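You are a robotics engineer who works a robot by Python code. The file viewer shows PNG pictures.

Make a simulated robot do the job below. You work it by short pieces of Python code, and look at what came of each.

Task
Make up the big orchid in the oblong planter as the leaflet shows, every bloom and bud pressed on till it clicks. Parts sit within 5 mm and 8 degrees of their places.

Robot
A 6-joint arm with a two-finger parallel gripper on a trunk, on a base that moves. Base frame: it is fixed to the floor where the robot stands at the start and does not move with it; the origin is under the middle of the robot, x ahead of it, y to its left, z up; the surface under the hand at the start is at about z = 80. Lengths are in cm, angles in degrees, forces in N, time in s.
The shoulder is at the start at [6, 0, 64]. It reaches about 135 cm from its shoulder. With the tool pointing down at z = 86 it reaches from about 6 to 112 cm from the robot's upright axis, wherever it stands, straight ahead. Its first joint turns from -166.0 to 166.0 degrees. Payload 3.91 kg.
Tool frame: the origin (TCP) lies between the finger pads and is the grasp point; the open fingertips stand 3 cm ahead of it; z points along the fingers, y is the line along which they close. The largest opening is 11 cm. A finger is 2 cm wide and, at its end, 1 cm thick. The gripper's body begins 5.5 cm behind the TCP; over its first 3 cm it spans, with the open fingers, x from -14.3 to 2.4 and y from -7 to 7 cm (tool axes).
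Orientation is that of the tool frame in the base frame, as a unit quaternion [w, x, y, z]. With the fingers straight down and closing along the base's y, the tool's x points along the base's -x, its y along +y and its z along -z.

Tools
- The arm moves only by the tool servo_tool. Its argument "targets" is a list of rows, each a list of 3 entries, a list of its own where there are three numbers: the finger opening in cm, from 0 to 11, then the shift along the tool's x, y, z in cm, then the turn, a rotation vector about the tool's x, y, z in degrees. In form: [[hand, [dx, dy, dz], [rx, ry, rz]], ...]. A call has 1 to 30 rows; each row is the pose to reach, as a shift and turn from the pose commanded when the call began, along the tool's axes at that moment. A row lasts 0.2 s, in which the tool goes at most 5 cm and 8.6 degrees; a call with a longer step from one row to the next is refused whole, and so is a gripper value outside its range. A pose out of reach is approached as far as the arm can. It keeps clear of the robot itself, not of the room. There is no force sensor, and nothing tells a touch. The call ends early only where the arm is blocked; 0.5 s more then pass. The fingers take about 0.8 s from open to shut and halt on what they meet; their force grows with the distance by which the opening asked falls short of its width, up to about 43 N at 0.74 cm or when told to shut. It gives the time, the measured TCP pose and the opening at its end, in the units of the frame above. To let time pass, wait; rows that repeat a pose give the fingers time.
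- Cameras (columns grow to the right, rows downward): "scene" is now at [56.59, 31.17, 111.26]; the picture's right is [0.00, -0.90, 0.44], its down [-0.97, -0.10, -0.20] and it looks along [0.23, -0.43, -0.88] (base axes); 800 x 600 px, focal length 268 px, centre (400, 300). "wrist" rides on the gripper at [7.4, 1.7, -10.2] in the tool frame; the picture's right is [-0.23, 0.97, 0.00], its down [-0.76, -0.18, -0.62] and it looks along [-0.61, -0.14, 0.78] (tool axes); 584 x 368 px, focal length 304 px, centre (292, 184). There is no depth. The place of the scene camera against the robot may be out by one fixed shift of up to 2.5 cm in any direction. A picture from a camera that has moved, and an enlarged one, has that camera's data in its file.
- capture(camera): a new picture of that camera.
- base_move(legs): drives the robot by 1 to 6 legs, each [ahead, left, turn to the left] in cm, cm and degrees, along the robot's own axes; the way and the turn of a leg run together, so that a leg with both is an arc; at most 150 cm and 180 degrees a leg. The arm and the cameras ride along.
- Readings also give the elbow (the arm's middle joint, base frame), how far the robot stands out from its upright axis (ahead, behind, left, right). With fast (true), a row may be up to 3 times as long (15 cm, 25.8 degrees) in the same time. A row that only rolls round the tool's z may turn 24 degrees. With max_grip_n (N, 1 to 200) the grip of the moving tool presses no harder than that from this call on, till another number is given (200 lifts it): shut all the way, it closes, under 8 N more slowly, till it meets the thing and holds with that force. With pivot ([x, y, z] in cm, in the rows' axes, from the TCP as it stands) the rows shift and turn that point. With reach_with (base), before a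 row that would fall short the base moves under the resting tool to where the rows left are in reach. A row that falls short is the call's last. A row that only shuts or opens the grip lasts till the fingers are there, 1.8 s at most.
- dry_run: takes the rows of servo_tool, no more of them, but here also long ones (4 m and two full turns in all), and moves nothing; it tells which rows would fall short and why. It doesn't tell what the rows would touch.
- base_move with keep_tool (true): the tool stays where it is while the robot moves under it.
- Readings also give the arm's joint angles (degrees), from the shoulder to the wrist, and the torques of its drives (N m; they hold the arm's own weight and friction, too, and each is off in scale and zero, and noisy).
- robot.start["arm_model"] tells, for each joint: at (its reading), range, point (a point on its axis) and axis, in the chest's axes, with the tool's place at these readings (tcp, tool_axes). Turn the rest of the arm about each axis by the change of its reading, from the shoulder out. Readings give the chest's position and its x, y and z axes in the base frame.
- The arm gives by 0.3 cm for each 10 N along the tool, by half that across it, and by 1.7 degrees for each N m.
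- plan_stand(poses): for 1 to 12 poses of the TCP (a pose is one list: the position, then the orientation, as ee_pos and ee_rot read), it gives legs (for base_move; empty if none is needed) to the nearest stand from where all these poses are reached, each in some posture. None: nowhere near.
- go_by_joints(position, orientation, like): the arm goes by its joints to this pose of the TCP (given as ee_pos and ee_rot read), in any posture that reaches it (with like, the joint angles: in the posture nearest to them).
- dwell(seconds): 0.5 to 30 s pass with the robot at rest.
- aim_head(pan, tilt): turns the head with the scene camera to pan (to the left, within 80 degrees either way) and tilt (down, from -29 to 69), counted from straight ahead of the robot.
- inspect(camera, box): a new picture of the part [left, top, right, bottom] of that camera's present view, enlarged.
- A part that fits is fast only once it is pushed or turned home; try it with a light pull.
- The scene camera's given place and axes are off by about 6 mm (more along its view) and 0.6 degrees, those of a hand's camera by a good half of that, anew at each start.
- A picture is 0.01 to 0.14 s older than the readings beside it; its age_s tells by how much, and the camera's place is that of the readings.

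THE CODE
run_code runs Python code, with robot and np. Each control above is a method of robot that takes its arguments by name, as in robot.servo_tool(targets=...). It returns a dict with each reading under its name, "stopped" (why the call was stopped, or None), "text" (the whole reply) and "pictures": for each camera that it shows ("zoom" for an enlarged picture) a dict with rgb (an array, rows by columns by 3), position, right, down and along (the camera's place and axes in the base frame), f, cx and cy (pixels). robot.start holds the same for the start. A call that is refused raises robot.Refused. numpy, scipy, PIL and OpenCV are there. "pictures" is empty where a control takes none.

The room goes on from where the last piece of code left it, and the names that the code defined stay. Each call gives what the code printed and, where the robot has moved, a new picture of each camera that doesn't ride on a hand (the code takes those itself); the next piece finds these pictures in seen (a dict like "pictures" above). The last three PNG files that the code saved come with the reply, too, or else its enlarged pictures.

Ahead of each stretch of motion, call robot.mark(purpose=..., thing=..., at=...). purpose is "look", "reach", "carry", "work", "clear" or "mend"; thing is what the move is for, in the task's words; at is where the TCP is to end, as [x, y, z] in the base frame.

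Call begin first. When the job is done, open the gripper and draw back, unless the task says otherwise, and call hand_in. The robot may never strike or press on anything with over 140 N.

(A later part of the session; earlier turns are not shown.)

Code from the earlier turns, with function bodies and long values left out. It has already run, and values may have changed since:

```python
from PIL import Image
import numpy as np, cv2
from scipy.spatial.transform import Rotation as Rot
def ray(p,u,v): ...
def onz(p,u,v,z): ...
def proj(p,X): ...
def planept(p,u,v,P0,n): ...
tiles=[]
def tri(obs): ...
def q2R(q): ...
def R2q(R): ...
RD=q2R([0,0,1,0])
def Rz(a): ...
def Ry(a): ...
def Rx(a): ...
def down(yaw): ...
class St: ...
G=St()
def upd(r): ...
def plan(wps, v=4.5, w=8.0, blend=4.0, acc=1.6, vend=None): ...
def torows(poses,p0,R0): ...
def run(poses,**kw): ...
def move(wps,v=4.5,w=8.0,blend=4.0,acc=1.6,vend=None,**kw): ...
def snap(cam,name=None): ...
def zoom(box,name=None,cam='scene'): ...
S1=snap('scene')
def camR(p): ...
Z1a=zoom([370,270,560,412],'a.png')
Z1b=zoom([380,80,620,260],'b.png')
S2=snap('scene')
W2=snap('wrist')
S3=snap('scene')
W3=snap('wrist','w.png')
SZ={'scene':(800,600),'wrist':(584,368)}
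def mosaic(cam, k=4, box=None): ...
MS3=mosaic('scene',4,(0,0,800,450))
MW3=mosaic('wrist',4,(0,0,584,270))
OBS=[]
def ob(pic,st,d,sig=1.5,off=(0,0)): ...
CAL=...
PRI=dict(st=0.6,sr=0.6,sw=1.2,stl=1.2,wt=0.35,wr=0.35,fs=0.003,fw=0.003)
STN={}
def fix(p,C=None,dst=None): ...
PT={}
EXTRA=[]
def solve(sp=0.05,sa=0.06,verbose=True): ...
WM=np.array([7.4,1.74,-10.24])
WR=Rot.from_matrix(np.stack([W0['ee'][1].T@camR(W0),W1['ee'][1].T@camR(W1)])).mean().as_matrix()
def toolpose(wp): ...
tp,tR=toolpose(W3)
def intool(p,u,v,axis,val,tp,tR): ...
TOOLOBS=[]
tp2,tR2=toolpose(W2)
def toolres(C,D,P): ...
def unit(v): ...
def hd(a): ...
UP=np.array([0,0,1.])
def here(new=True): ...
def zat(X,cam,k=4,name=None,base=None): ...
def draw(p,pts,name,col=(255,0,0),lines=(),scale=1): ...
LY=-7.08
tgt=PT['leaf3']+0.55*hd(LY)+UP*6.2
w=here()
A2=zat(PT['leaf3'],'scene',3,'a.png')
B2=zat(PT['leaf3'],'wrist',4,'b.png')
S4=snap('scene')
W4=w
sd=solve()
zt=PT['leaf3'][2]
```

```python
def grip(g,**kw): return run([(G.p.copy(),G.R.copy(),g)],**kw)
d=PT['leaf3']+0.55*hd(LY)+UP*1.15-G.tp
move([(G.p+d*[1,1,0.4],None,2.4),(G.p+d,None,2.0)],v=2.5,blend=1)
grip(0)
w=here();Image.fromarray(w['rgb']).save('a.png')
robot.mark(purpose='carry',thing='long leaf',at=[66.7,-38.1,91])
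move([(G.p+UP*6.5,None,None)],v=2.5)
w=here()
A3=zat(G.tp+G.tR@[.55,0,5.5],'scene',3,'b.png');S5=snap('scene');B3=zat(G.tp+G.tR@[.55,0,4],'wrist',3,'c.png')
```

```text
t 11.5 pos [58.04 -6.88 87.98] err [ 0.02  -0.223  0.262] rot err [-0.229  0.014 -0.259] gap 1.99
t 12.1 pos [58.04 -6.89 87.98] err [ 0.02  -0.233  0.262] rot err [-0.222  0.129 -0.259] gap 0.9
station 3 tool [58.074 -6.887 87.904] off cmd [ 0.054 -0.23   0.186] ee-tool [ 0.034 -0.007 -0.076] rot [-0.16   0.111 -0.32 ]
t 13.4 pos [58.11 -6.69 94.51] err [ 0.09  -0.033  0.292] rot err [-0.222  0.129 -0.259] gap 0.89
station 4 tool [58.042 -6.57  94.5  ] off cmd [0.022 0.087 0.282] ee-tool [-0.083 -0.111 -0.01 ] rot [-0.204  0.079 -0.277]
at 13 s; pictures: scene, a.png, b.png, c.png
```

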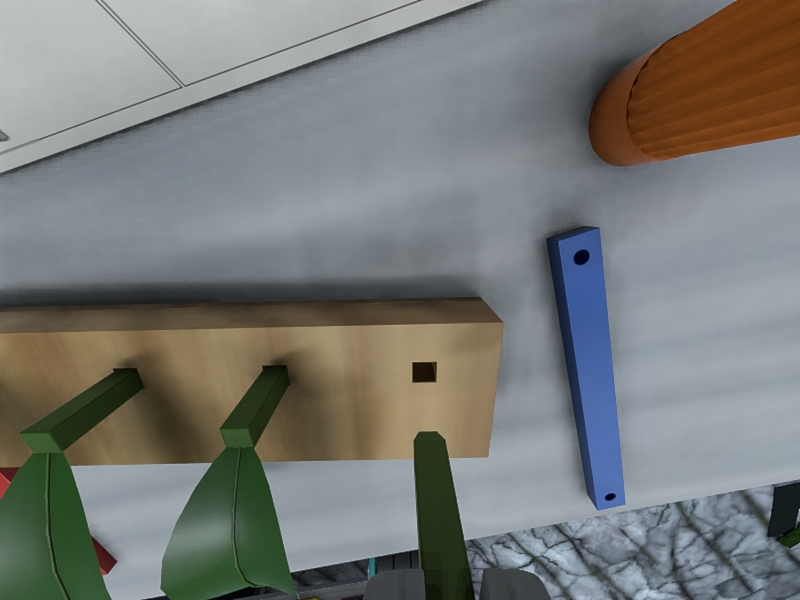

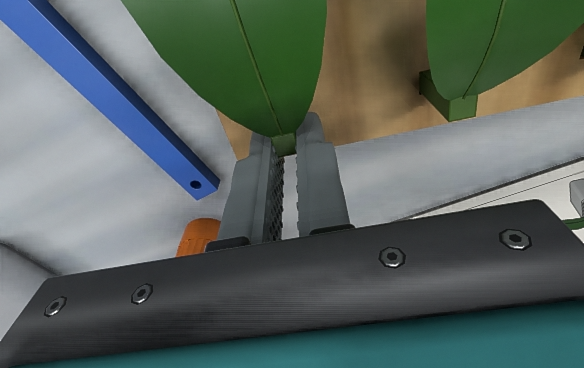

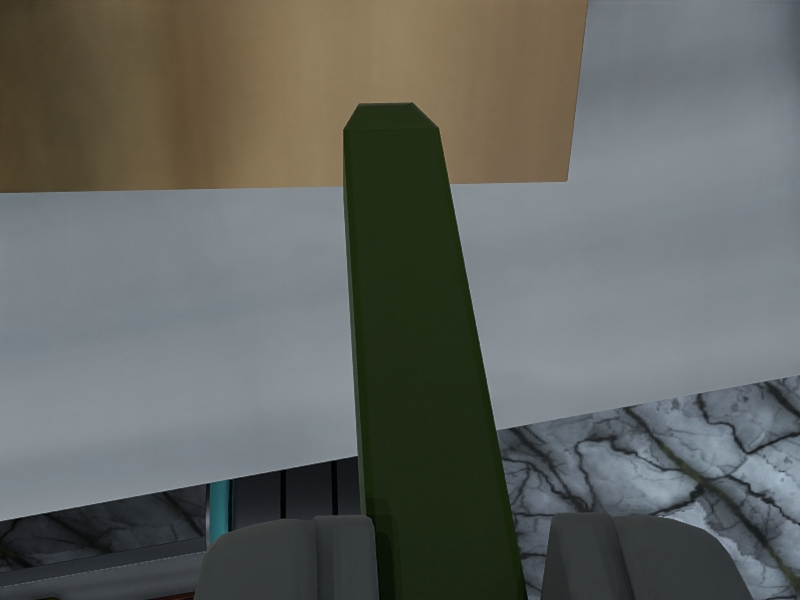

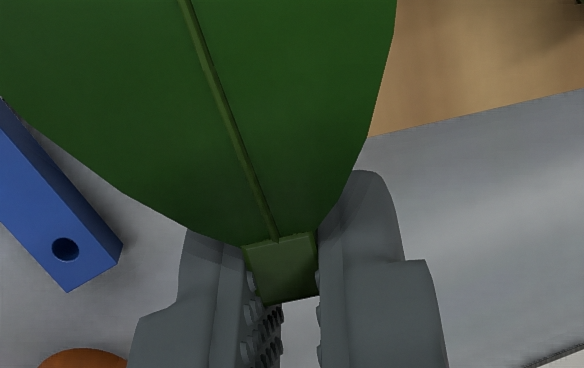

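```python
for uv in [(343.5,129),(440,128),(359,103),(413,102),(365,510),(510,510)]: print(intool(A3,*uv,0,0.05,G.tp,G.tR),intool(A3,*uv,0,0.25,G.tp,G.tR))
for uv in [(243,245),(316,231),(264,306),(322,295)]: print(intool(B3,*uv,2,1.1,G.tp,G.tR))
ob(S5,4,dict(bluefar=(581.5,257.5),bluenear=(610,497),lbFR=(503,322.5),leaf2=(238,438.5),lfdiv=(184,86.5),leaf1=(42,443)),0.7)
ob(A3,4,dict(lbNR=(568,181.5)))
ob(B3,4,dict(bluefar=(65.5,249)))
sd=solve()
```

```text
[0.05  0.46  6.977] [0.25  0.451 7.165]
[ 0.05  -0.585  6.973] [ 0.25  -0.623  7.16 ]
[0.05  0.268 7.33 ] [0.25  0.254 7.527]
[ 0.05  -0.339  7.333] [ 0.25  -0.371  7.53 ]
[0.05  0.468 3.729] [0.25  0.459 3.826]
[ 0.05  -0.546  3.72 ] [ 0.25  -0.584  3.816]
[ 1.205 -0.48   1.1  ]
[1.183 0.532 1.1  ]
[ 0.179 -0.462  1.1  ]
[0.167 0.384 1.1  ]
rms 0.48918876055223587 bad [('leaf2', 4, 'scene', array([-2.5,  0.3]))]
st [-0.241 -0.141 -0.108] +- [0.267 0.217 0.074]
sr [ 0.721 -0.206  0.991] +- [0.104 0.074 0.034]
sw [ 0.052 -0.762 -0.499] +- [0.283 0.385 0.882]
stl [-0.038  1.35   0.595] +- [0.324 0.529 0.883]
wt [ 0.108 -0.111  0.602] +- [0.034 0.038 0.065]
wr [-0.341 -0.132  0.348] +- [0.107 0.064 0.061]
fs [-0.] +- [0.002]
fw [-0.002] +- [0.002]
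st 0 [ 0.024 -0.005 -0.016  0.011 -0.002  0.014]
st 1 [ 0.027 -0.018 -0.003 -0.021 -0.034  0.013]
st 2 [-0.05  -0.041 -0.002  0.042 -0.014 -0.011]
st 4 [-0.005  0.076  0.021 -0.027  0.029  0.   ]
at 13 s; pictures: none, as the robot has not moved
```

```python
PY=6.82; Uv=hd(PY); Wv=hd(PY+90)
move([(G.p+[1,0,8],None,None)])
b0=np.array(G.last['robot x, y, heading'])
r=robot.base_move(legs=[[2.3,-16.8,0]]);upd(r);print(r['text'])
b1=np.array(r['robot x, y, heading'])
D=Rz(b1[2]-b0[2]);G.p=D@(G.p-[b0[0],b0[1],0])+[b1[0],b1[1],0];G.R=D@G.R
w=here()
tipT=np.array([0.68,-0.05,7.6])
Rg=down(PY-90)
pre=PT['sL']+UP*2.0-Rg@tipT
print(pre)
if not r['stopped']:
    move([(pre+UP*5,Rg,None),(pre,None,None)],blend=3)
    w=here();W6=w;S6=snap('scene')
    A6=zat(PT['sL']+UP*.7,'scene',3,'a.png');B6=zat(PT['sL'],'wrist',3,'b.png');Image.fromarray(w['rgb']).save('c.png')
    print(proj(fix(A6),PT['sL']),proj(fix(B6),PT['sL']))
```

```text
t 14.7 pos [ 59.09  -6.62 102.57] err [0.07  0.037 0.352] rot err [-0.222  0.129 -0.259] gap 0.89
t: 16.4
ee_pos: [61.53, -23.58, 102.57]
ee_rot: [-0.001, 0.063, 0.998, 0.001]
finger_gap: 0.89
joint angles: [7.3, -6.0, 0.0, 101.1, 0.1, 84.9, 0.0]
joint torques: [-2.42, -14.99, 1.44, -28.06, 0.12, 0.07, -0.2]
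elbow: [6.8, -16.58, 123.15]
robot x, y, heading: [2.35, -17.18, 0.3]
stands out: [71.0, 30.5, 30.5, 30.5]
chest position: [8.61, -16.96, 63.95]
chest axes: [[1.0, 0.0017, -0.0025], [-0.0017, 1.0, 0.0003], [0.0025, -0.0003, 1.0]]
head pan, tilt: [0.0, 20.0]
station 5 tool [ 61.404 -23.705 102.434] off cmd [ 0.129 -0.412  0.217] ee-tool [-0.109  0.14  -0.136] rot [ 0.103  0.088 -0.702]
[ 66.88  -38.798  97.032]
t 19.6 pos [ 66.94 -39.45  97.18] err [ 0.06  -0.652  0.148] rot err [ 0.238  0.095 -0.496] gap 0.89
station 6 tool [ 66.963 -39.409  97.263] off cmd [ 0.083 -0.611  0.232] ee-tool [-0.039 -0.027  0.083] rot [ 0.214  0.101 -0.456]
[393.385 263.373] [291.999 183.208]
at 20 s; pictures: scene, a.png, b.png, c.png
```

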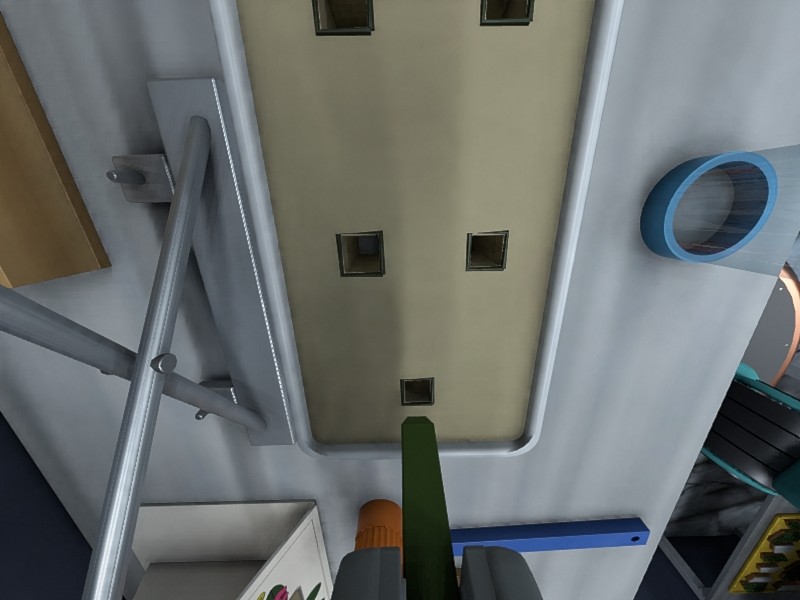

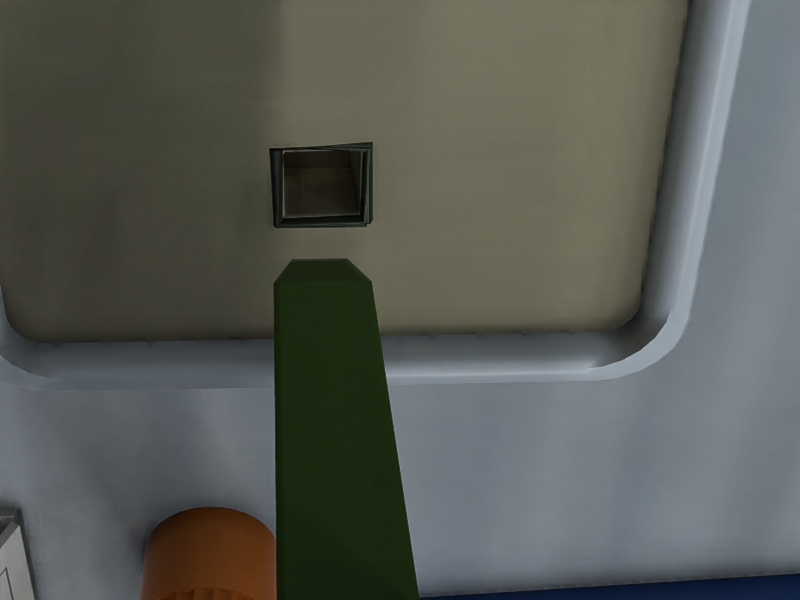

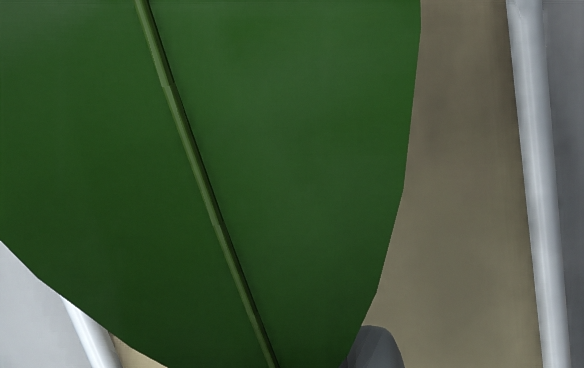

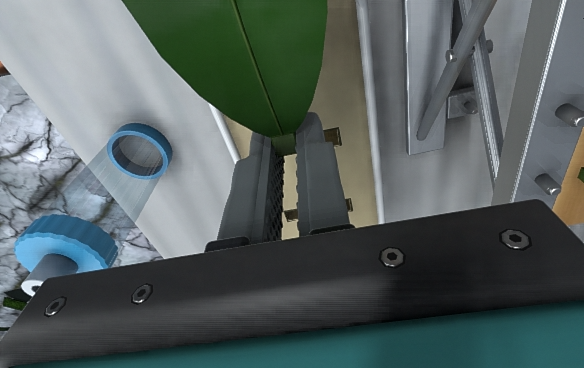

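```python
G.p=np.array([66.92,-39.30,G.p[2]]);G.R=Rz(-0.6)@G.R
def sock(p,u,v,z=87.42,thr=0.62,rad=None):
    g=cv2.GaussianBlur(p['rgb'].astype(np.float32).mean(2),(0,0),1.0)
    q=fix(p);X=onz(q,u,v,z);r=int(rad or q['f']*1.9/np.linalg.norm(X-q['position']))
    y0,x0=max(0,int(v)-r),max(0,int(u)-r);sub=g[y0:int(v)+r,x0:int(u)+r]
    bg=np.percentile(np.r_[sub[0],sub[-1],sub[:,0],sub[:,-1]],15)
    m=(sub<bg*thr+6).astype(np.uint8)
    cs,_=cv2.findContours(m,cv2.RETR_EXTERNAL,cv2.CHAIN_APPROX_NONE)
    c=cv2.convexHull(max(cs,key=lambda c:cv2.contourArea(cv2.convexHull(c))))[:,0]+[x0+.5,y0+.5]
    P=np.array([onz(q,a,b,z)[:2] for a,b in c]);m0=P.mean(0)
    (cx,cy),wh,ang=cv2.minAreaRect(((P-m0)*100).astype(np.float32))
    C=np.r_[m0+[cx/100,cy/100],z]
    return proj(q,C),C,np.array(wh)/100,ang
A6b=zoom([310,150,570,345],'a.png');A6c=zoom([290,0,556,200],'b.png')
for p,u,v in [(A6,322,185),(A6b,(360-310)*800/260,(254-150)*800/260),(A6b,(487-310)*800/260,(250-150)*800/260)]: print(sock(p,u,v))
B6b=zoom([0,110,200,300],'c.png','wrist')
```

```text
(array([321.341, 186.997]), array([ 67.975, -39.387,  87.42 ]), array([1.435, 1.424]), 7.737946033477783)
(array([157.208, 323.729]), array([ 70.647, -45.059,  87.42 ]), array([1.662, 1.637]), 7.764279842376709)
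(array([543.609, 313.732]), array([ 66.216, -45.592,  87.42 ]), array([1.455, 1.444]), 8.063948631286621)
at 20 s; pictures: a.png, b.png, c.png
```

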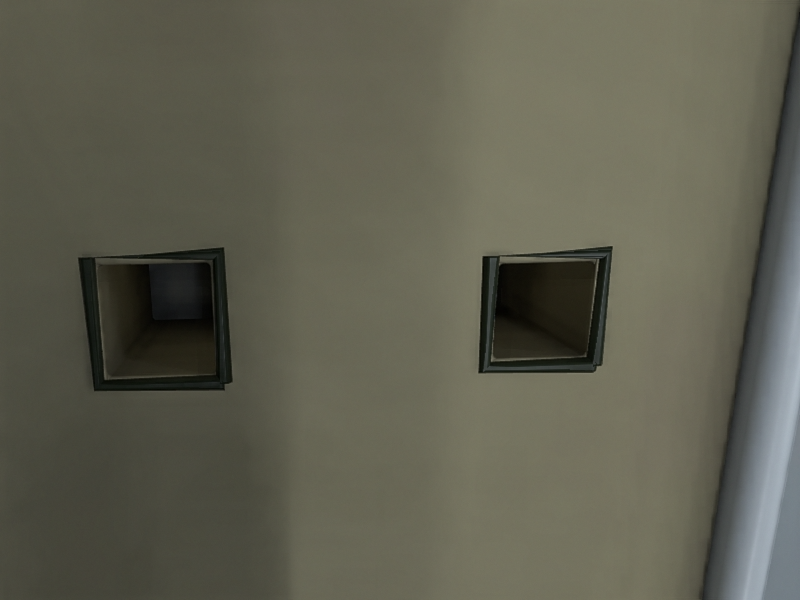

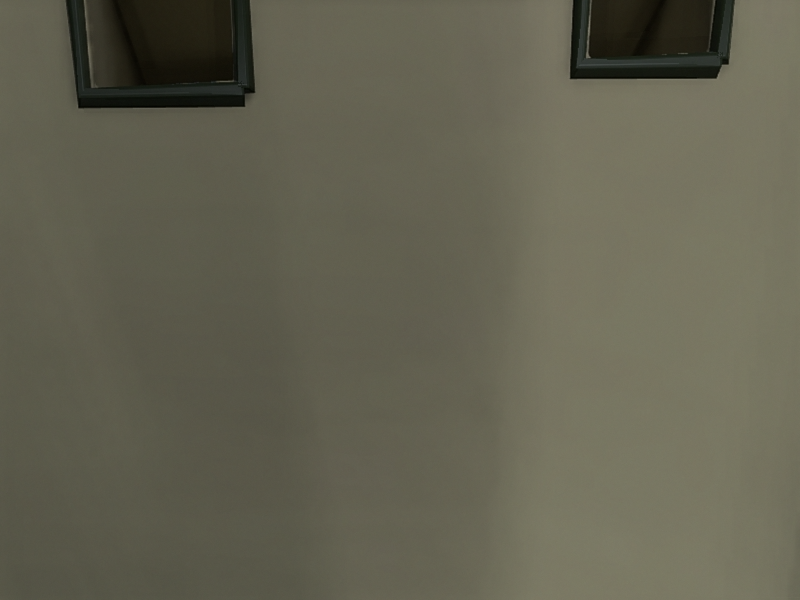

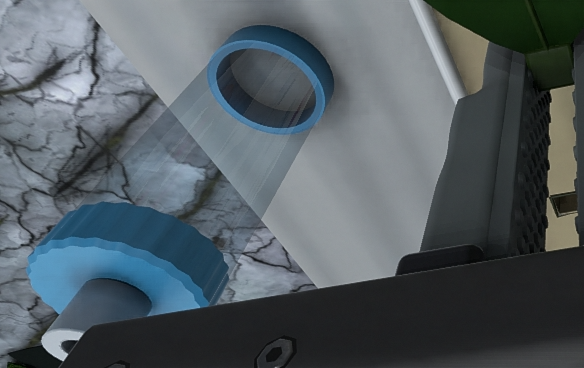

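```python
for S,Wp in((S3,W3),(S4,W4),(S6,W6)):
    t=toolpose(Wp);print(t[1].T@(S['position']-t[0]),Rot.from_matrix(t[1].T@camR(S)).as_rotvec(degrees=True))
```

```text
[-6.778 -0.009 -0.837] [-15.714  15.661 -89.007]
[-6.666  0.001 -0.693] [-15.813  15.645 -89.013]
[-6.71   0.093 -0.753] [-15.73   15.663 -89.059]
at 20 s; pictures: none, as the robot has not moved
```

```python
SM=np.array([-6.72,0,-0.76]);c_,s_=np.cos(np.radians(20)),np.sin(np.radians(20))
SR=np.array([[0,c_,s_],[-1,0,0],[0,-s_,c_]])
def est(ee,w,sc=None):
    Rs=[ee[1],camR(w)@WR.T]+([camR(sc)@SR.T] if sc is not None else [])
    R=Rot.from_matrix(np.stack(Rs)).mean([0.3]+[1]*(len(Rs)-1)).as_matrix()
    ps=[ee[0],w['position']-R@WM]+([sc['position']-R@SM] if sc is not None else [])
    return np.average(ps,0,[0.6]+[1]*(len(ps)-1)),R
def rig(p,T):
    p.setdefault('raw',(p['position'].copy(),camR(p)))
    M,R=(WM,WR) if p['cam']=='wrist' else (SM,SR)
    Rc=T[1]@R;p.update(position=T[0]+T[1]@M,right=Rc[:,0],down=Rc[:,1],along=Rc[:,2],ee=T);return p
T1=est(W3['ee'],W3,S3);T2=est(W4['ee'],W4,S4);T6=est(W6['ee'],W6,S6)
T4=est(S5['ee'],B3,S5)
for T,ps in((T1,[MS3,MW3,S3,W3]),(T2,[A2,B2,S4,W4]),(T4,[A3,B3,S5]),(T6,[A6,A6b,A6c,B6b,S6,W6])):
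    for p in ps: rig(p,T)
TOOLOBS[:4]=[(MW3,T1)+t[2:] for t in TOOLOBS[:4]]
G.tp,G.tR=T6;G.T=T6
def snap(cam,name=None,raw=False):
    r=robot.capture(camera=cam);p=r['pictures'][cam];p['cam']=cam;p['ee']=(G.mp.copy(),G.mR.copy())
    if not raw: rig(p,G.T)
    if name: Image.fromarray(p['rgb']).save(name)
    p['st']=G.st
    return p
def zoom(box,name=None,cam='scene'):
    r=robot.inspect(camera=cam,box=[int(round(b)) for b in box])
    p=r['pictures']['zoom'];p['cam']=cam;rig(p,G.T);p['st']=G.st
    if name: Image.fromarray(p['rgb']).save(name)
    return p
def here(q=False):
    G.st+=1
    w=snap('wrist',raw=True);sc=snap('scene',raw=True)
    G.T=est((G.mp,G.mR),w,sc);G.tp,G.tR=G.T;rig(w,G.T);rig(sc,G.T);G.W,G.S=w,sc
    G.e=G.tp-G.p
    if not q: print('station',G.st,'tool',G.tp,'off cmd',G.e,'rot',Rot.from_matrix(G.tR@G.R.T).as_rotvec(degrees=True))
    return w,sc
G.W,G.S=W6,S6
def zat(X,cam,k=4,name=None):
    b=G.W if cam=='wrist' else G.S;w,h=SZ[cam];u,v=proj(fix(b),X)
    tw,th=w/k,h/k
    x0=np.clip(u-tw/2,0,w-tw);y0=np.clip(v-th/2,0,h-th)
    return zoom([x0,y0,x0+tw,y0+th],name,cam)
CAL['stl']=CAL['stl']+RD.T@CAL['sw'];del CAL['sw'];PRI['stl']=1.5
CAL['old']=np.zeros(3);PRI['old']=np.array([1.5,1.5,1.0])
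CAL['hA']=np.zeros(6);PRI['hA']=np.array([.1,.1,.1,.1,.1,.1])
for o in OBS:
    o[1]['st']=o[5]
    if o[1]['cam']=='scene' and 'raw' not in o[1]: o[1]['hA']=True
def fix(p,C=None,dst=None):
    C=C or CAL
    R=camR(p);c=p['position'].copy()
    if p['cam']=='scene':
        c=c+R@C['st']+p['ee'][1]@C['stl'];R=R@Rot.from_rotvec(np.radians(C['sr'])).as_matrix();f=p['f']*(1+C['fs'][0])
        if p.get('hA'): c=c+C['hA'][:3];R=R@Rot.from_rotvec(np.radians(C['hA'][3:])).as_matrix()
    else:
        c=c+R@C['wt'];R=R@Rot.from_rotvec(np.radians(C['wr'])).as_matrix();f=p['f']*(1+C['fw'][0])
    if dst is not None:
        D=Rot.from_rotvec(np.radians(dst[3:])).as_matrix();e=p['ee'][0]
        c=e+D@(c-e)+dst[:3];R=D@R
        if p['st']<5:
            D=Rz(C['old'][2]);c=D@c+[C['old'][0],C['old'][1],0];R=D@R
    q=dict(p);q.update(position=c,right=R[:,0],down=R[:,1],along=R[:,2],f=f);return q
ob(A6,6,dict(sL=(322,186)),2.)
ob(A6b,6,dict(sBL=(157.5,321.5),sFL=(544.5,312)),2.)
ob(S6,6,dict(bluenear=(636,538.5),ring=(724,205)),1.)
ob(B6b,6,dict(ring=(267,87)),2.)
ob(MS3,1,dict(ring=(2551,980)),2.);ob(MW3,1,dict(ring=(339,266)),2.)
sd=solve(sp=0.07,sa=0.08);print(toolres(CAL,None,None).T)
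for n in ['leaf2','leaf1','leaf0','sL','sR','sFL','sFR','sBL','sBR']: print(n,PT[n],sd[n])
q=fix(A6);print(T6[1].T@(q['position']-T6[0]))
print(sock(A6,322,185))
```

```text
Traceback (most recent call last):
  File "code26", line 67, in <module>
    sd=solve(sp=0.07,sa=0.08);print(toolres(CAL,None,None).T)
  File "code16", line 42, in solve
    sol=least_squares(res,x0,loss='soft_l1',f_scale=2.0,x_scale='jac')
  File "code16", line 38, in res
    o=obs[g[0]];q=fix(o[1],C,D[o[5]])
                  ~~~^^^^^^^^^^^^^^^^
  File "code26", line 59, in fix
    if p['st']<5:
       ~^^^^^^
KeyError: 'st'
at 20 s; pictures: none, as the robot has not moved
```

```python
for o in OBS: o[1]['st']=o[5]
sd=solve(sp=0.07,sa=0.08);print(toolres(CAL,None,None).T)
for n in ['leaf2','leaf1','leaf0','sL','sR','sFL','sFR','sBL','sBR']: print(n,PT[n],sd[n])
q=fix(A6);print(T6[1].T@(q['position']-T6[0]))
print(sock(A6,322,185))
```

```text
rms 0.7670920384612158 bad [('leaf2', 4, 'scene', array([-2.5,  0.3])), ('ring', 6, 'scene', array([-0.8,  2.4])), ('ring', 6, 'wrist', array([6.6, 7.3]))]
st [-0.211 -0.037  0.024] +- [0.281 0.216 0.164]
sr [ 0.515 -0.253  0.938] +- [0.129 0.089 0.091]
stl [-0.238  0.631  1.061] +- [0.235 0.278 0.16 ]
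wt [ 0.099 -0.027  0.616] +- [0.037 0.042 0.062]
wr [-0.013 -0.111  0.299] +- [0.131 0.094 0.095]
fs [-0.002] +- [0.002]
fw [-0.001] +- [0.002]
old [ 0.395 -0.738  0.052] +- [0.186 0.248 0.194]
hA [-0.023  0.067 -0.031 -0.009 -0.03  -0.063] +- [0.083 0.078 0.097 0.081 0.072 0.075]
st 0 [-0.002 -0.028  0.01  -0.028  0.005  0.006]
st 1 [ 0.059 -0.018 -0.003 -0.035 -0.034  0.012]
st 2 [-0.066 -0.036 -0.014  0.039 -0.022 -0.023]
st 4 [ 0.008  0.093  0.019 -0.037  0.041 -0.014]
st 6 [-0.001  0.002 -0.012  0.024 -0.032 -0.002]
[[ 0.498  0.971 -0.331 -0.371 -0.163 -0.352  0.655  0.167]
 [ 0.091 -0.456  0.702  0.196  0.057  0.602  0.764  0.234]]
leaf2 [58.586 -0.4   86.821] [0.176 0.124 0.074]
leaf1 [59.387  6.596 86.764] [0.199 0.131 0.08 ]
leaf0 [60.289 13.539 86.739] [0.219 0.14  0.088]
sL [ 67.11 -38.74  87.35] [0.08  0.096 0.09 ]
sR [ 69.402 -57.545  87.391] [0.106 0.148 0.124]
sFL [ 65.366 -44.978  87.369] [0.081 0.085 0.101]
sFR [ 66.204 -51.936  87.363] [0.091 0.121 0.116]
sBL [ 69.807 -44.446  87.36 ] [0.079 0.086 0.106]
sBR [ 70.653 -51.362  87.38 ] [0.092 0.128 0.12 ]
[-6.984  0.842  0.336]
(array([321.338, 186.96 ]), array([ 67.135, -38.776,  87.42 ]), array([1.43 , 1.425]), 7.735024929046631)
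at 20 s; pictures: none, as the robot has not moved
```

```python
print(PT['ring'],PT['spout'])
print(tri([(fix(S6),723.5,206.5),(fix(B6b),267,87)]))
print(tri([(fix(MS3,None,STN[1]),2551,980),(fix(MW3,None,STN[1]),339,266)]))
print(proj(fix(B6b),PT['spout']),B6b['f'],B6b['cx'],B6b['cy'])
C1=zoom([620,120,800,300],'a.png');C2=zoom([370,0,584,200],'b.png','wrist');C3=zoom([60,140,380,480],'c.png')
```

```text
[ 50.963 -47.748  81.404] [ 51.085 -47.521  96.531]
(array([ 49.444, -47.849,  79.891]), [0.18, 0.18])
(array([ 51.054, -47.903,  81.079]), [0.08, 0.08])
[101.953 360.667] 588.6 565.6 143.3
at 20 s; pictures: a.png, b.png, c.png
```

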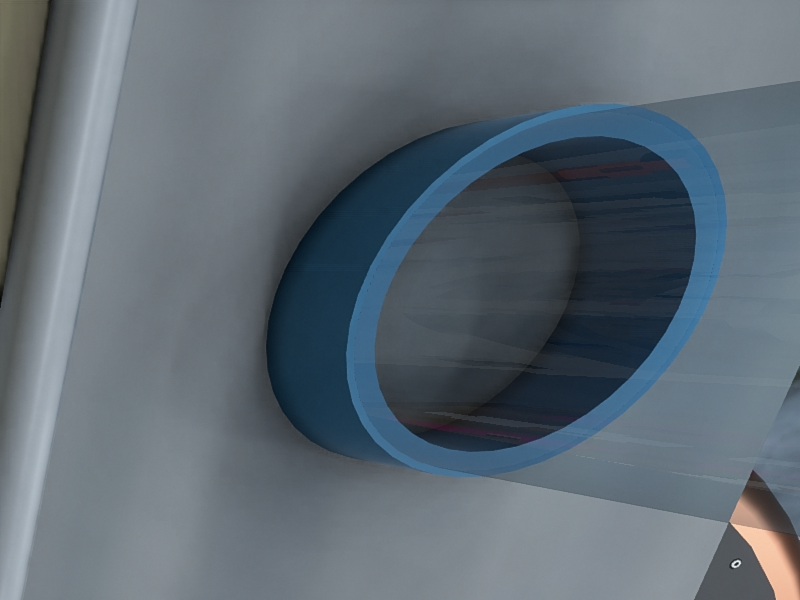

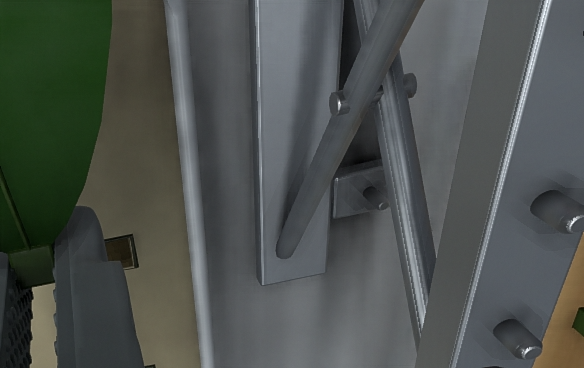

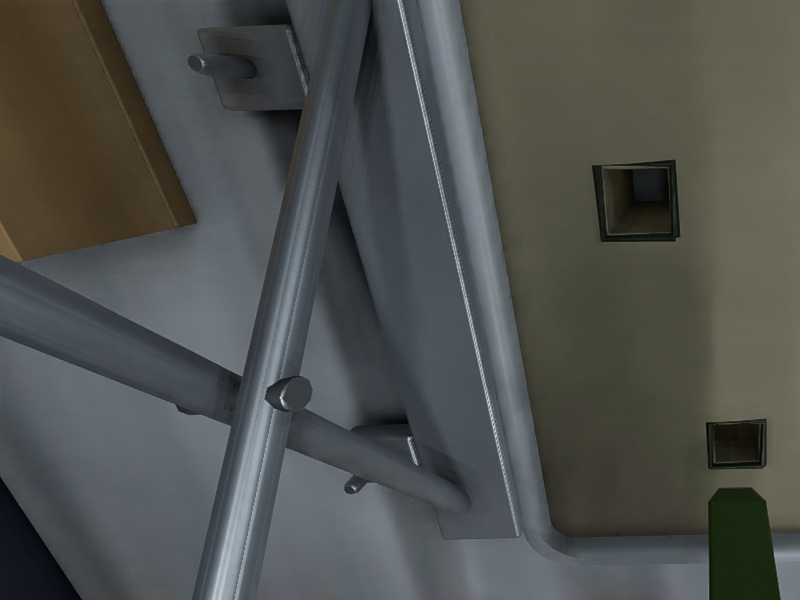

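```python
print(tri([(fix(C2),336,101),(fix(C3),295,394)]),tri([(fix(C2),383,206),(fix(C3),197,63)]),tri([(fix(C2),263,284),(fix(S6),213.5,79)]),tri([(fix(C2),326,274),(fix(S6),148.5,80)]))
print(proj(fix(C2),PT['sBL']))
print(tri([(fix(MS3,None,STN[1]),2905,45),(fix(Z1a,None,STN[1]),366,106)]),tri([(fix(MW3,None,STN[1]),766,805),(fix(Z1a,None,STN[1]),238,56)]))
print(tri([(fix(C1),536,290),(fix(B6b),267,87)]))
print(onz(fix(C1),536,290,81.2),onz(fix(B6b),267,87,81.2))
print(camR(W6),W6['raw'],B6b['raw'],T6)
```

```text
(array([ 77.377, -39.04 ,  87.123]), [0.31, 0.31]) (array([ 82.927, -46.1  ,  81.913]), [0.29, 0.29]) (array([ 78.366, -51.209,  80.094]), [0.29, 0.29]) (array([ 81.698, -50.863,  80.171]), [0.21, 0.21])
[127.921 267.56 ]
(array([ 78.076, -50.549,  81.277]), [0.01, 0.01]) (array([ 77.48 , -39.461,  87.544]), [0.02, 0.02])
(array([ 49.441, -47.845,  79.816]), [0.13, 0.13])
[ 50.837 -47.788  81.2  ] [ 50.509 -46.939  81.2  ]
[[ 0.993 -0.091 -0.074]
 [-0.117 -0.779 -0.616]
 [-0.002  0.62  -0.784]] (array([ 67.89, -31.9 , 107.53]), array([[ 0.993, -0.091, -0.074],
       [-0.117, -0.779, -0.616],
       [-0.002,  0.621, -0.784]])) (array([ 67.89, -31.9 , 107.53]), array([[ 0.993, -0.091, -0.074],
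       [-0.117, -0.779, -0.616],
       [-0.002,  0.621, -0.784]])) (array([ 66.994, -39.41 ,  97.241]), array([[-0.111,  0.994, -0.001],
       [ 0.994,  0.111,  0.004],
       [ 0.004, -0.001, -1.   ]]))
at 20 s; pictures: none, as the robot has not moved
```

```python
A6d=zoom([300,400,567,600],'a.png')
B6d=zoom([187,50,381,173],'b.png','wrist')
```

```text
at 20 s; pictures: a.png, b.png
```

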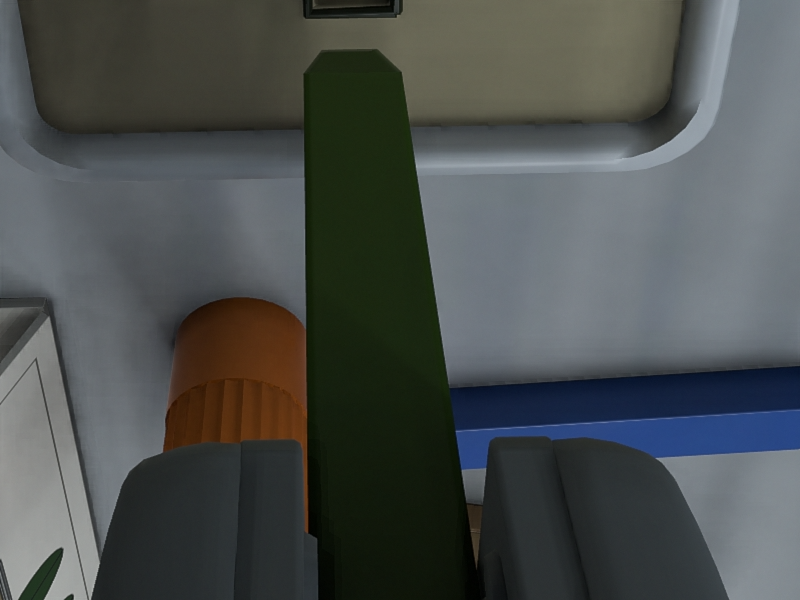

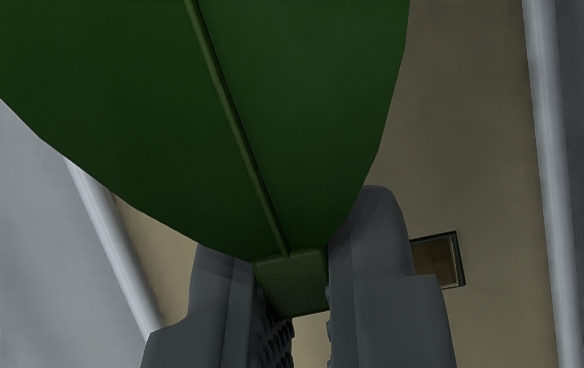

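```python
CAL['sw']=np.zeros(3);PRI['sw']=np.array([1.2,1.2,0.01])
def fix(p,C=None,dst=None):
    C=C or CAL
    R=camR(p);c=p['position'].copy()
    if p['cam']=='scene':
        c=c+R@C['st']+p['ee'][1]@C['stl']+C['sw'];R=R@Rot.from_rotvec(np.radians(C['sr'])).as_matrix();f=p['f']*(1+C['fs'][0])
        if p.get('hA'): c=c+C['hA'][:3];R=R@Rot.from_rotvec(np.radians(C['hA'][3:])).as_matrix()
    else:
        c=c+R@C['wt'];R=R@Rot.from_rotvec(np.radians(C['wr'])).as_matrix();f=p['f']*(1+C['fw'][0])
    if dst is not None:
        D=Rot.from_rotvec(np.radians(dst[3:])).as_matrix();e=p['ee'][0]
        c=e+D@(c-e)+dst[:3];R=D@R
        if p['st']<5:
            D=Rz(C['old'][2]);c=D@c+[C['old'][0],C['old'][1],0];R=D@R
    q=dict(p);q.update(position=c,right=R[:,0],down=R[:,1],along=R[:,2],f=f);return q
TP=[]  # tool-fixed points: key in CAL (offset from prior), prior, observations
def toolpt(name,X,sig,obs):
    CAL[name]=np.zeros(3);PRI[name]=np.array(sig,float);TP.append((name,np.array(X,float),obs))
toolpt('seamL',[-.93,.85,2.95],[.08,.15,.1],[(A3,315,517),(A6d,241.5,442)])
toolpt('seamR',[-.93,-.85,2.95],[.08,.15,.1],[(A3,611,514),(A6d,551,438)])
toolpt('stL',[.17,.48,7.1],[.1,.1,1],[(A3,343.5,129),(A6d,304.5,73),(A6,274,282)])
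toolpt('stR',[.17,-.52,7.1],[.1,.1,1],[(A3,440,128),(A6d,402,72),(A6,372,281)])
def tpres(C,D,P):
    r=[(proj(fix(p,C),p['ee'][0]+p['ee'][1]@(X+C[n]))-[u,v])/1.5 for n,X,obs in TP for p,u,v in obs]
    return np.r_[np.ravel(r),(C['seamL'][1]+C['seamR'][1])/0.02]
EXTRA[:]=[toolres,tpres]
OBS[:]=[o for o in OBS if not(o[0]=='ring' and o[1] is S6)]
ob(C1,6,dict(ring=(536,290)),4.)
ob(C2,6,dict(hinge=(336,101),pin=(383,206)),2.);ob(C3,6,dict(hinge=(295,394),pin=(197,63)),2.)
ob(MW3,1,dict(hinge=(766,805)),2.);ob(Z1a,1,dict(hinge=(238,56)),2.)
for o in OBS: o[1]['st']=o[5]
sd=solve(sp=0.07,sa=0.08);print(toolres(CAL,None,None).T,tpres(CAL,None,None))
for n in ['leaf2','leaf1','leaf0','sL','sR','sFL','sFR','sBL','sBR']: print(n,PT[n],sd[n])
q=fix(A6);print(T6[1].T@(q['position']-T6[0]))
print(sock(A6,322,185))
```

```text
rms 0.48277412873404485 bad [('leaf2', 4, 'scene', array([-2.6,  0.3]))]
st [-0.527 -0.304 -0.068] +- [0.264 0.198 0.156]
sr [ 0.472 -0.284  0.94 ] +- [0.123 0.086 0.09 ]
stl [ 0.173 -0.295  0.967] +- [0.21  0.264 0.157]
wt [ 0.087 -0.02   0.541] +- [0.035 0.041 0.064]
wr [-0.034 -0.11   0.322] +- [0.123 0.094 0.093]
fs [-0.001] +- [0.002]
fw [-0.] +- [0.002]
old [-0.041 -0.123  0.068] +- [0.18  0.243 0.183]
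hA [-0.015  0.055 -0.036 -0.008 -0.024 -0.069] +- [0.081 0.077 0.098 0.08  0.072 0.074]
sw [ 0.15   0.586 -0.   ] +- [0.008 0.009 0.01 ]
seamL [-0.001  0.01   0.127] +- [0.07  0.013 0.059]
seamR [-0.008 -0.007  0.123] +- [0.067 0.015 0.058]
stL [-0.01   0.026 -0.264] +- [0.092 0.016 0.109]
stR [-0.023  0.007 -0.282] +- [0.092 0.022 0.109]
st 0 [-0.003 -0.047  0.02  -0.033  0.007  0.001]
st 1 [ 0.045 -0.008 -0.028 -0.016 -0.027  0.017]
st 2 [-0.06  -0.028 -0.015  0.034 -0.026 -0.026]
st 4 [ 0.015  0.097  0.016 -0.038  0.037 -0.017]
st 6 [ 0.     0.     0.007  0.016 -0.019 -0.001]
[[ 1.226  1.587 -0.661 -0.661 -0.573 -0.863  0.589  0.147]
 [ 0.065 -0.615  0.839  0.137  0.035  0.622  0.65   0.176]] [ 0.172  0.593 -0.107 -0.529 -0.046  0.385  0.094 -0.326  0.356 -0.558 -0.353  0.139  0.047  0.406 -0.151 -0.472  0.046  0.11   0.112  0.377  0.127]
leaf2 [58.108  0.23  86.921] [0.167 0.121 0.068]
leaf1 [58.91   7.209 86.869] [0.189 0.128 0.074]
leaf0 [59.815 14.162 86.825] [0.209 0.135 0.084]
sL [ 66.635 -38.049  87.402] [0.077 0.089 0.08 ]
sR [ 68.928 -56.849  87.418] [0.102 0.144 0.112]
sFL [ 64.885 -44.31   87.403] [0.077 0.083 0.087]
sFR [ 65.732 -51.242  87.398] [0.087 0.117 0.105]
sBL [ 69.342 -43.776  87.384] [0.076 0.083 0.09 ]
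sBR [ 70.177 -50.666  87.413] [0.088 0.125 0.109]
[-6.29   0.447  0.248]
(array([321.335, 186.968]), array([ 66.657, -38.051,  87.42 ]), array([1.443, 1.439]), 7.721683502197266)
at 20 s; pictures: none, as the robot has not moved
```

```python
PY=7.0;Uv=hd(PY);Wv=hd(PY+90)
tipT=np.array([0.64,0.0,7.3])
def goal(Xw,ptT,Rw=None):
    # commanded pose that brings the tool-fixed point ptT to Xw (true orientation Rw)
    Rw=G.tR if Rw is None else Rw
    Rc=Rw@G.tR.T@G.R
    return Xw-Rw@ptT-G.e,Rc
G.e=G.tp-G.p
sL=np.array([66.65,-38.05,87.41])
p,R=goal(sL+UP*0.4,tipT,down(PY-90))
move([(p,R,None)],v=1.5)
here()
A7=zat(sL,'scene',5,'a.png')
c=sock(A7,*proj(fix(A7),sL));print(c, G.tR.T@(c[1]-G.tp))
```

```text
t 20.6 pos [ 66.63 -38.48  95.24] err [-0.024  0.095  0.339] rot err [-0.028  0.146  0.13 ] gap 0.89
station 7 tool [ 66.589 -38.512  95.254] off cmd [-0.064  0.062  0.353] rot [-0.045  0.129  0.041]
(array([412.095, 399.059]), array([ 66.474, -37.197,  87.42 ]), array([1.602, 3.14 ]), 12.452791213989258) [1.355 0.054 7.828]
at 21 s; pictures: scene, a.png
```

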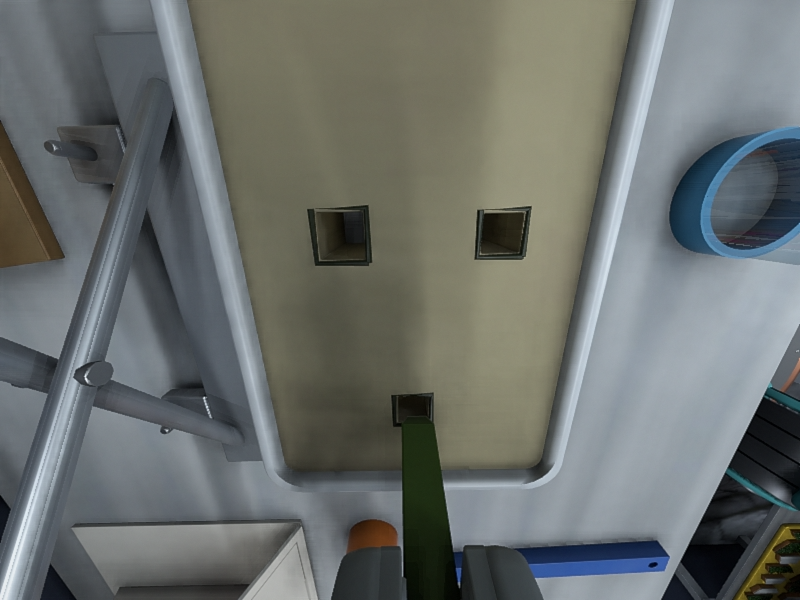

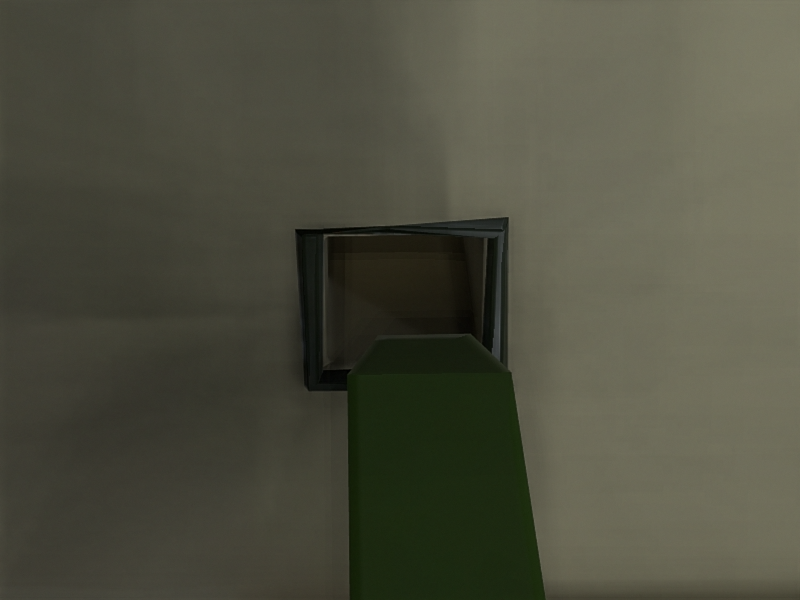

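```python
X=onz(fix(A7),405,306,87.41);print(G.tR.T@(X-G.tp))
def rd():
    r=G.last;print('   z cmd %.2f meas %.2f'%(G.p[2],G.mp[2]),'torq',r['joint torques'])
rd()
robot.mark(purpose='work',thing='long leaf',at=[66.6,-38.6,91])
p,R=goal(X,tipT,down(PY-90))
move([(p+UP*0.2,R,None),(p-UP*3.0,None,None)],v=1.0,blend=0.3);rd()
here()
A8=zat(sL,'scene',3,'a.png')
```

```text
[0.529 0.104 7.841]
   z cmd 94.90 meas 95.24 torq [-2.84, -22.27, 1.77, -27.54, 0.0, -0.14, -0.21]
t 21.8 pos [ 66.88 -38.61  91.81] err [0.116 0.099 0.453] rot err [ 0.106  0.301 -0.063] gap 0.89
   z cmd 91.36 meas 91.81 torq [-1.83, -21.51, 1.05, -25.45, -0.03, 0.15, -0.2]
station 8 tool [ 66.793 -38.607  91.783] off cmd [0.029 0.102 0.426] rot [ 0.33   0.288 -0.066]
at 22 s; pictures: scene, a.png
```

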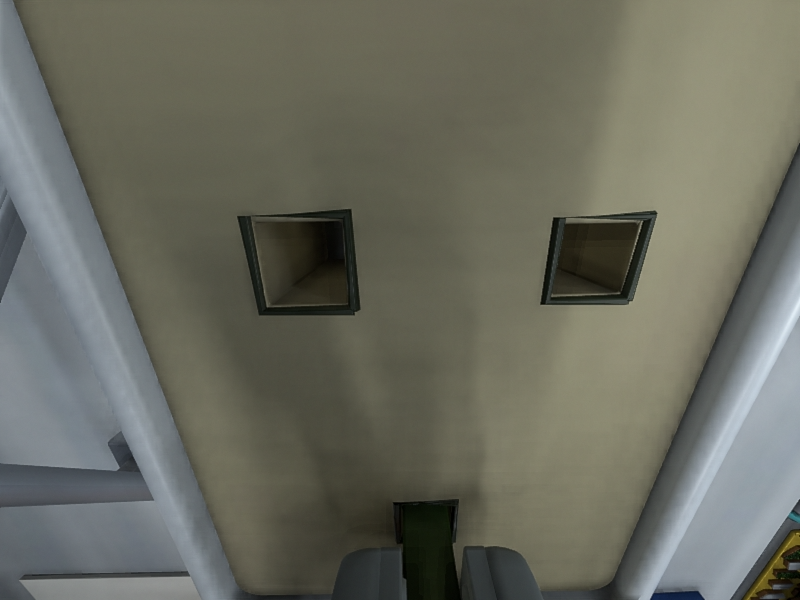

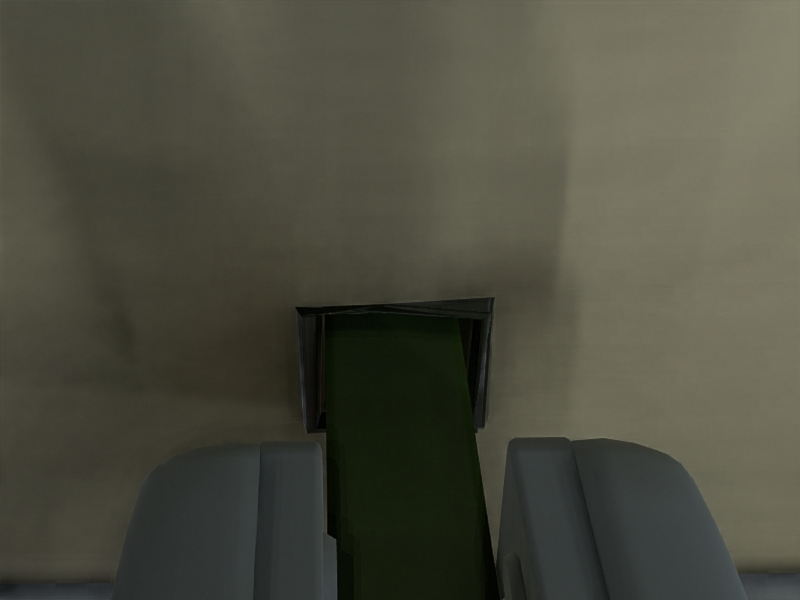

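```python
def dz(d,n=3,**kw):
    p0=G.p.copy();return run([(p0+UP*d*(i+1)/n,G.R,G.g) for i in range(n)],**kw)
dz(-1.1,4);rd()
here()
A8=zat(sL,'scene',3,'a.png');B8=zoom([187,50,381,173],'b.png','wrist')
```

```text
t 23.1 pos [ 66.78 -38.72  90.79] err [ 0.016 -0.011  0.533] rot err [0.753 0.34  0.014] gap 0.89
   z cmd 90.26 meas 90.79 torq [-2.3, -19.75, 1.25, -22.65, -0.24, -0.31, -0.16]
station 9 tool [ 66.833 -38.646  90.826] off cmd [0.069 0.063 0.569] rot [ 0.768  0.264 -0.045]
at 23 s; pictures: scene, a.png, b.png
```

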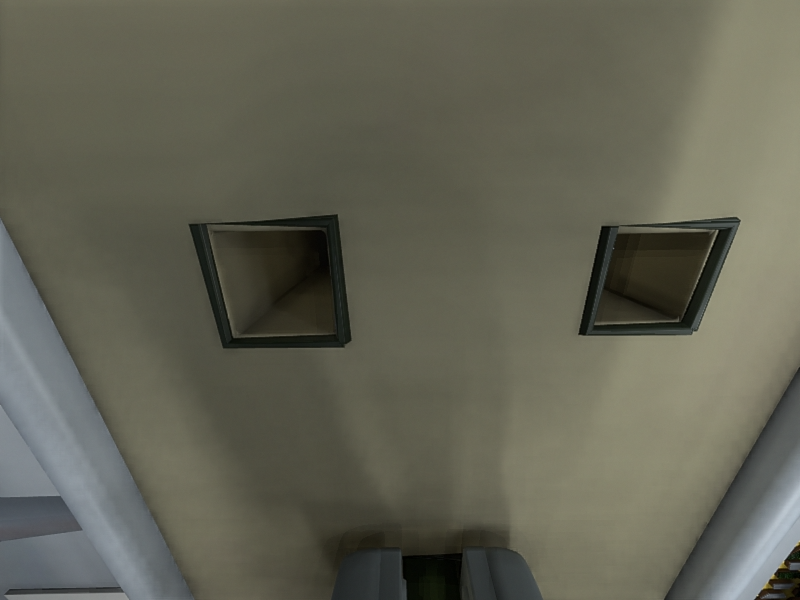

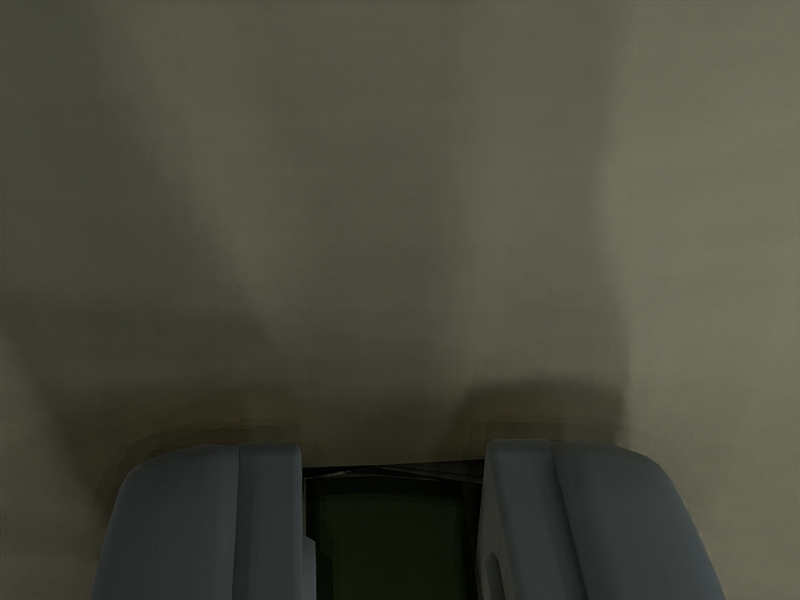

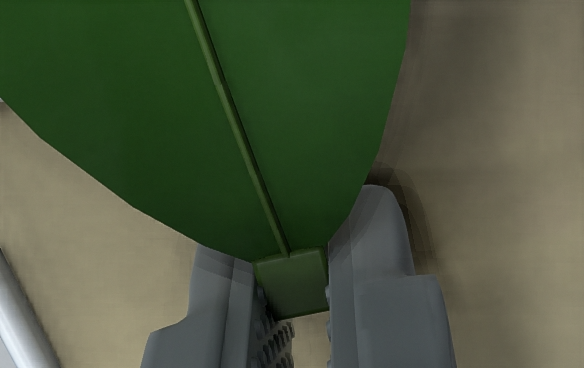

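```python
run([(G.p+[0,0.06,-0.18],G.R,G.g),(G.p+[0,0.12,-0.36],G.R,G.g)]);rd()
here()
A9=zat(sL,'scene',3,'a.png');B9=zoom([187,50,381,173],'b.png','wrist')
def shift(a,b,box):
    x0,y0,x1,y1=box;f=lambda p:cv2.GaussianBlur(p['rgb'].astype(np.float32).mean(2),(0,0),1)
    A_,B_=f(a),f(b);res=cv2.matchTemplate(B_,A_[y0:y1,x0:x1],cv2.TM_CCOEFF_NORMED);_,m,_,l=cv2.minMaxLoc(res);return l[0]-x0,l[1]-y0,round(m,2)
print(shift(B6d,B9,(260,220,320,300)))
```

```text
t 23.9 pos [ 66.77 -38.63  90.57] err [ 0.006 -0.041  0.673] rot err [ 0.697 -0.07  -0.063] gap 0.89
   z cmd 89.90 meas 90.57 torq [-5.01, -18.83, 1.12, -18.14, 0.4, 1.43, -0.23]
station 10 tool [ 66.737 -38.682  90.583] off cmd [-0.028 -0.093  0.686] rot [ 0.717 -0.078 -0.143]
(0, 0, 1.0)
at 24 s; pictures: scene, a.png, b.png
```

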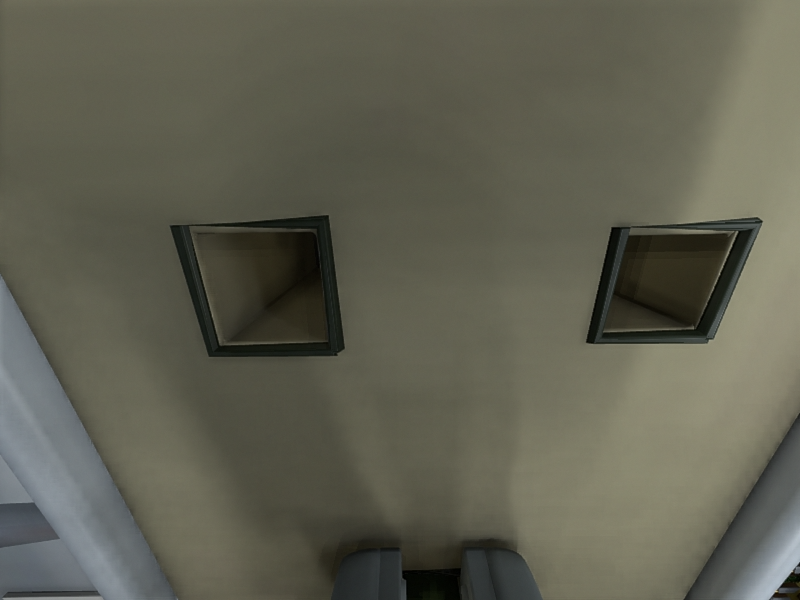

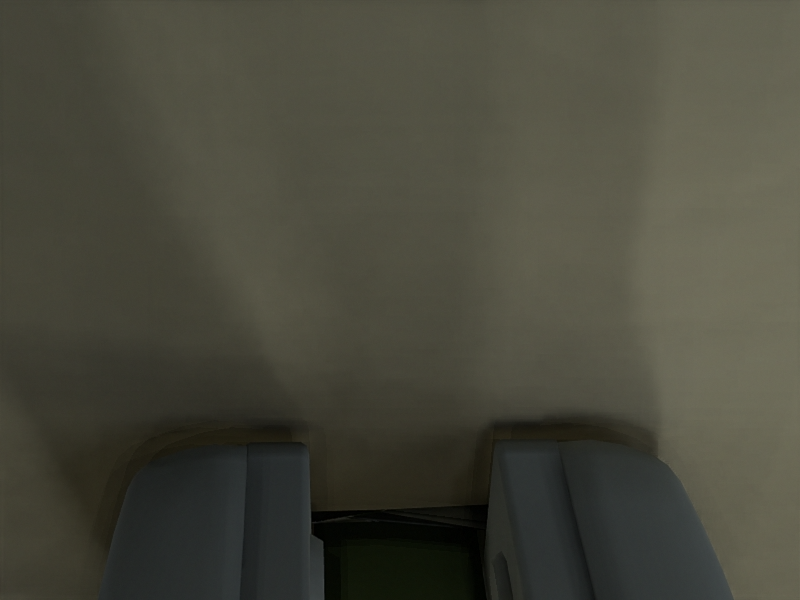

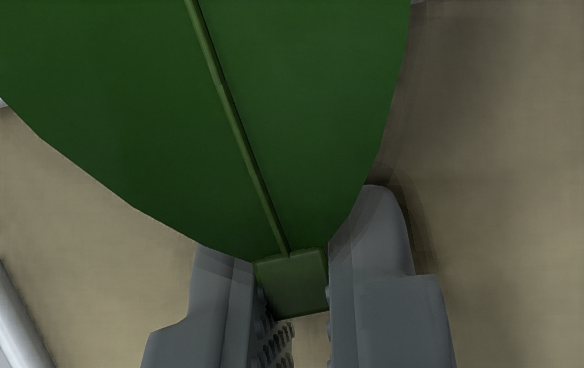

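```python
dz(1.1,3);rd()
here()
A10=zat(sL,'scene',3,'a.png')
for u,v in [(275,290),(655,285)]: pass
print(sock(G.S,*proj(fix(G.S),PT['sFL']))[1:],sock(G.S,*proj(fix(G.S),PT['sBL']))[1:])
```

```text
t 24.9 pos [ 66.79 -38.68  90.82] err [ 0.026 -0.091 -0.177] rot err [0.515 0.244 0.013] gap 0.89
   z cmd 91.00 meas 90.82 torq [-6.3, -27.35, 1.96, -34.11, 0.78, 0.02, -0.12]
station 11 tool [ 66.82  -38.673  90.85 ] off cmd [ 0.056 -0.084 -0.147] rot [ 0.479  0.31  -0.132]
(array([ 64.905, -44.292,  87.42 ]), array([1.51 , 1.418]), 8.190338134765625) (array([ 69.399, -43.747,  87.42 ]), array([1.701, 1.658]), 7.691501617431641)
at 25 s; pictures: scene, a.png
```

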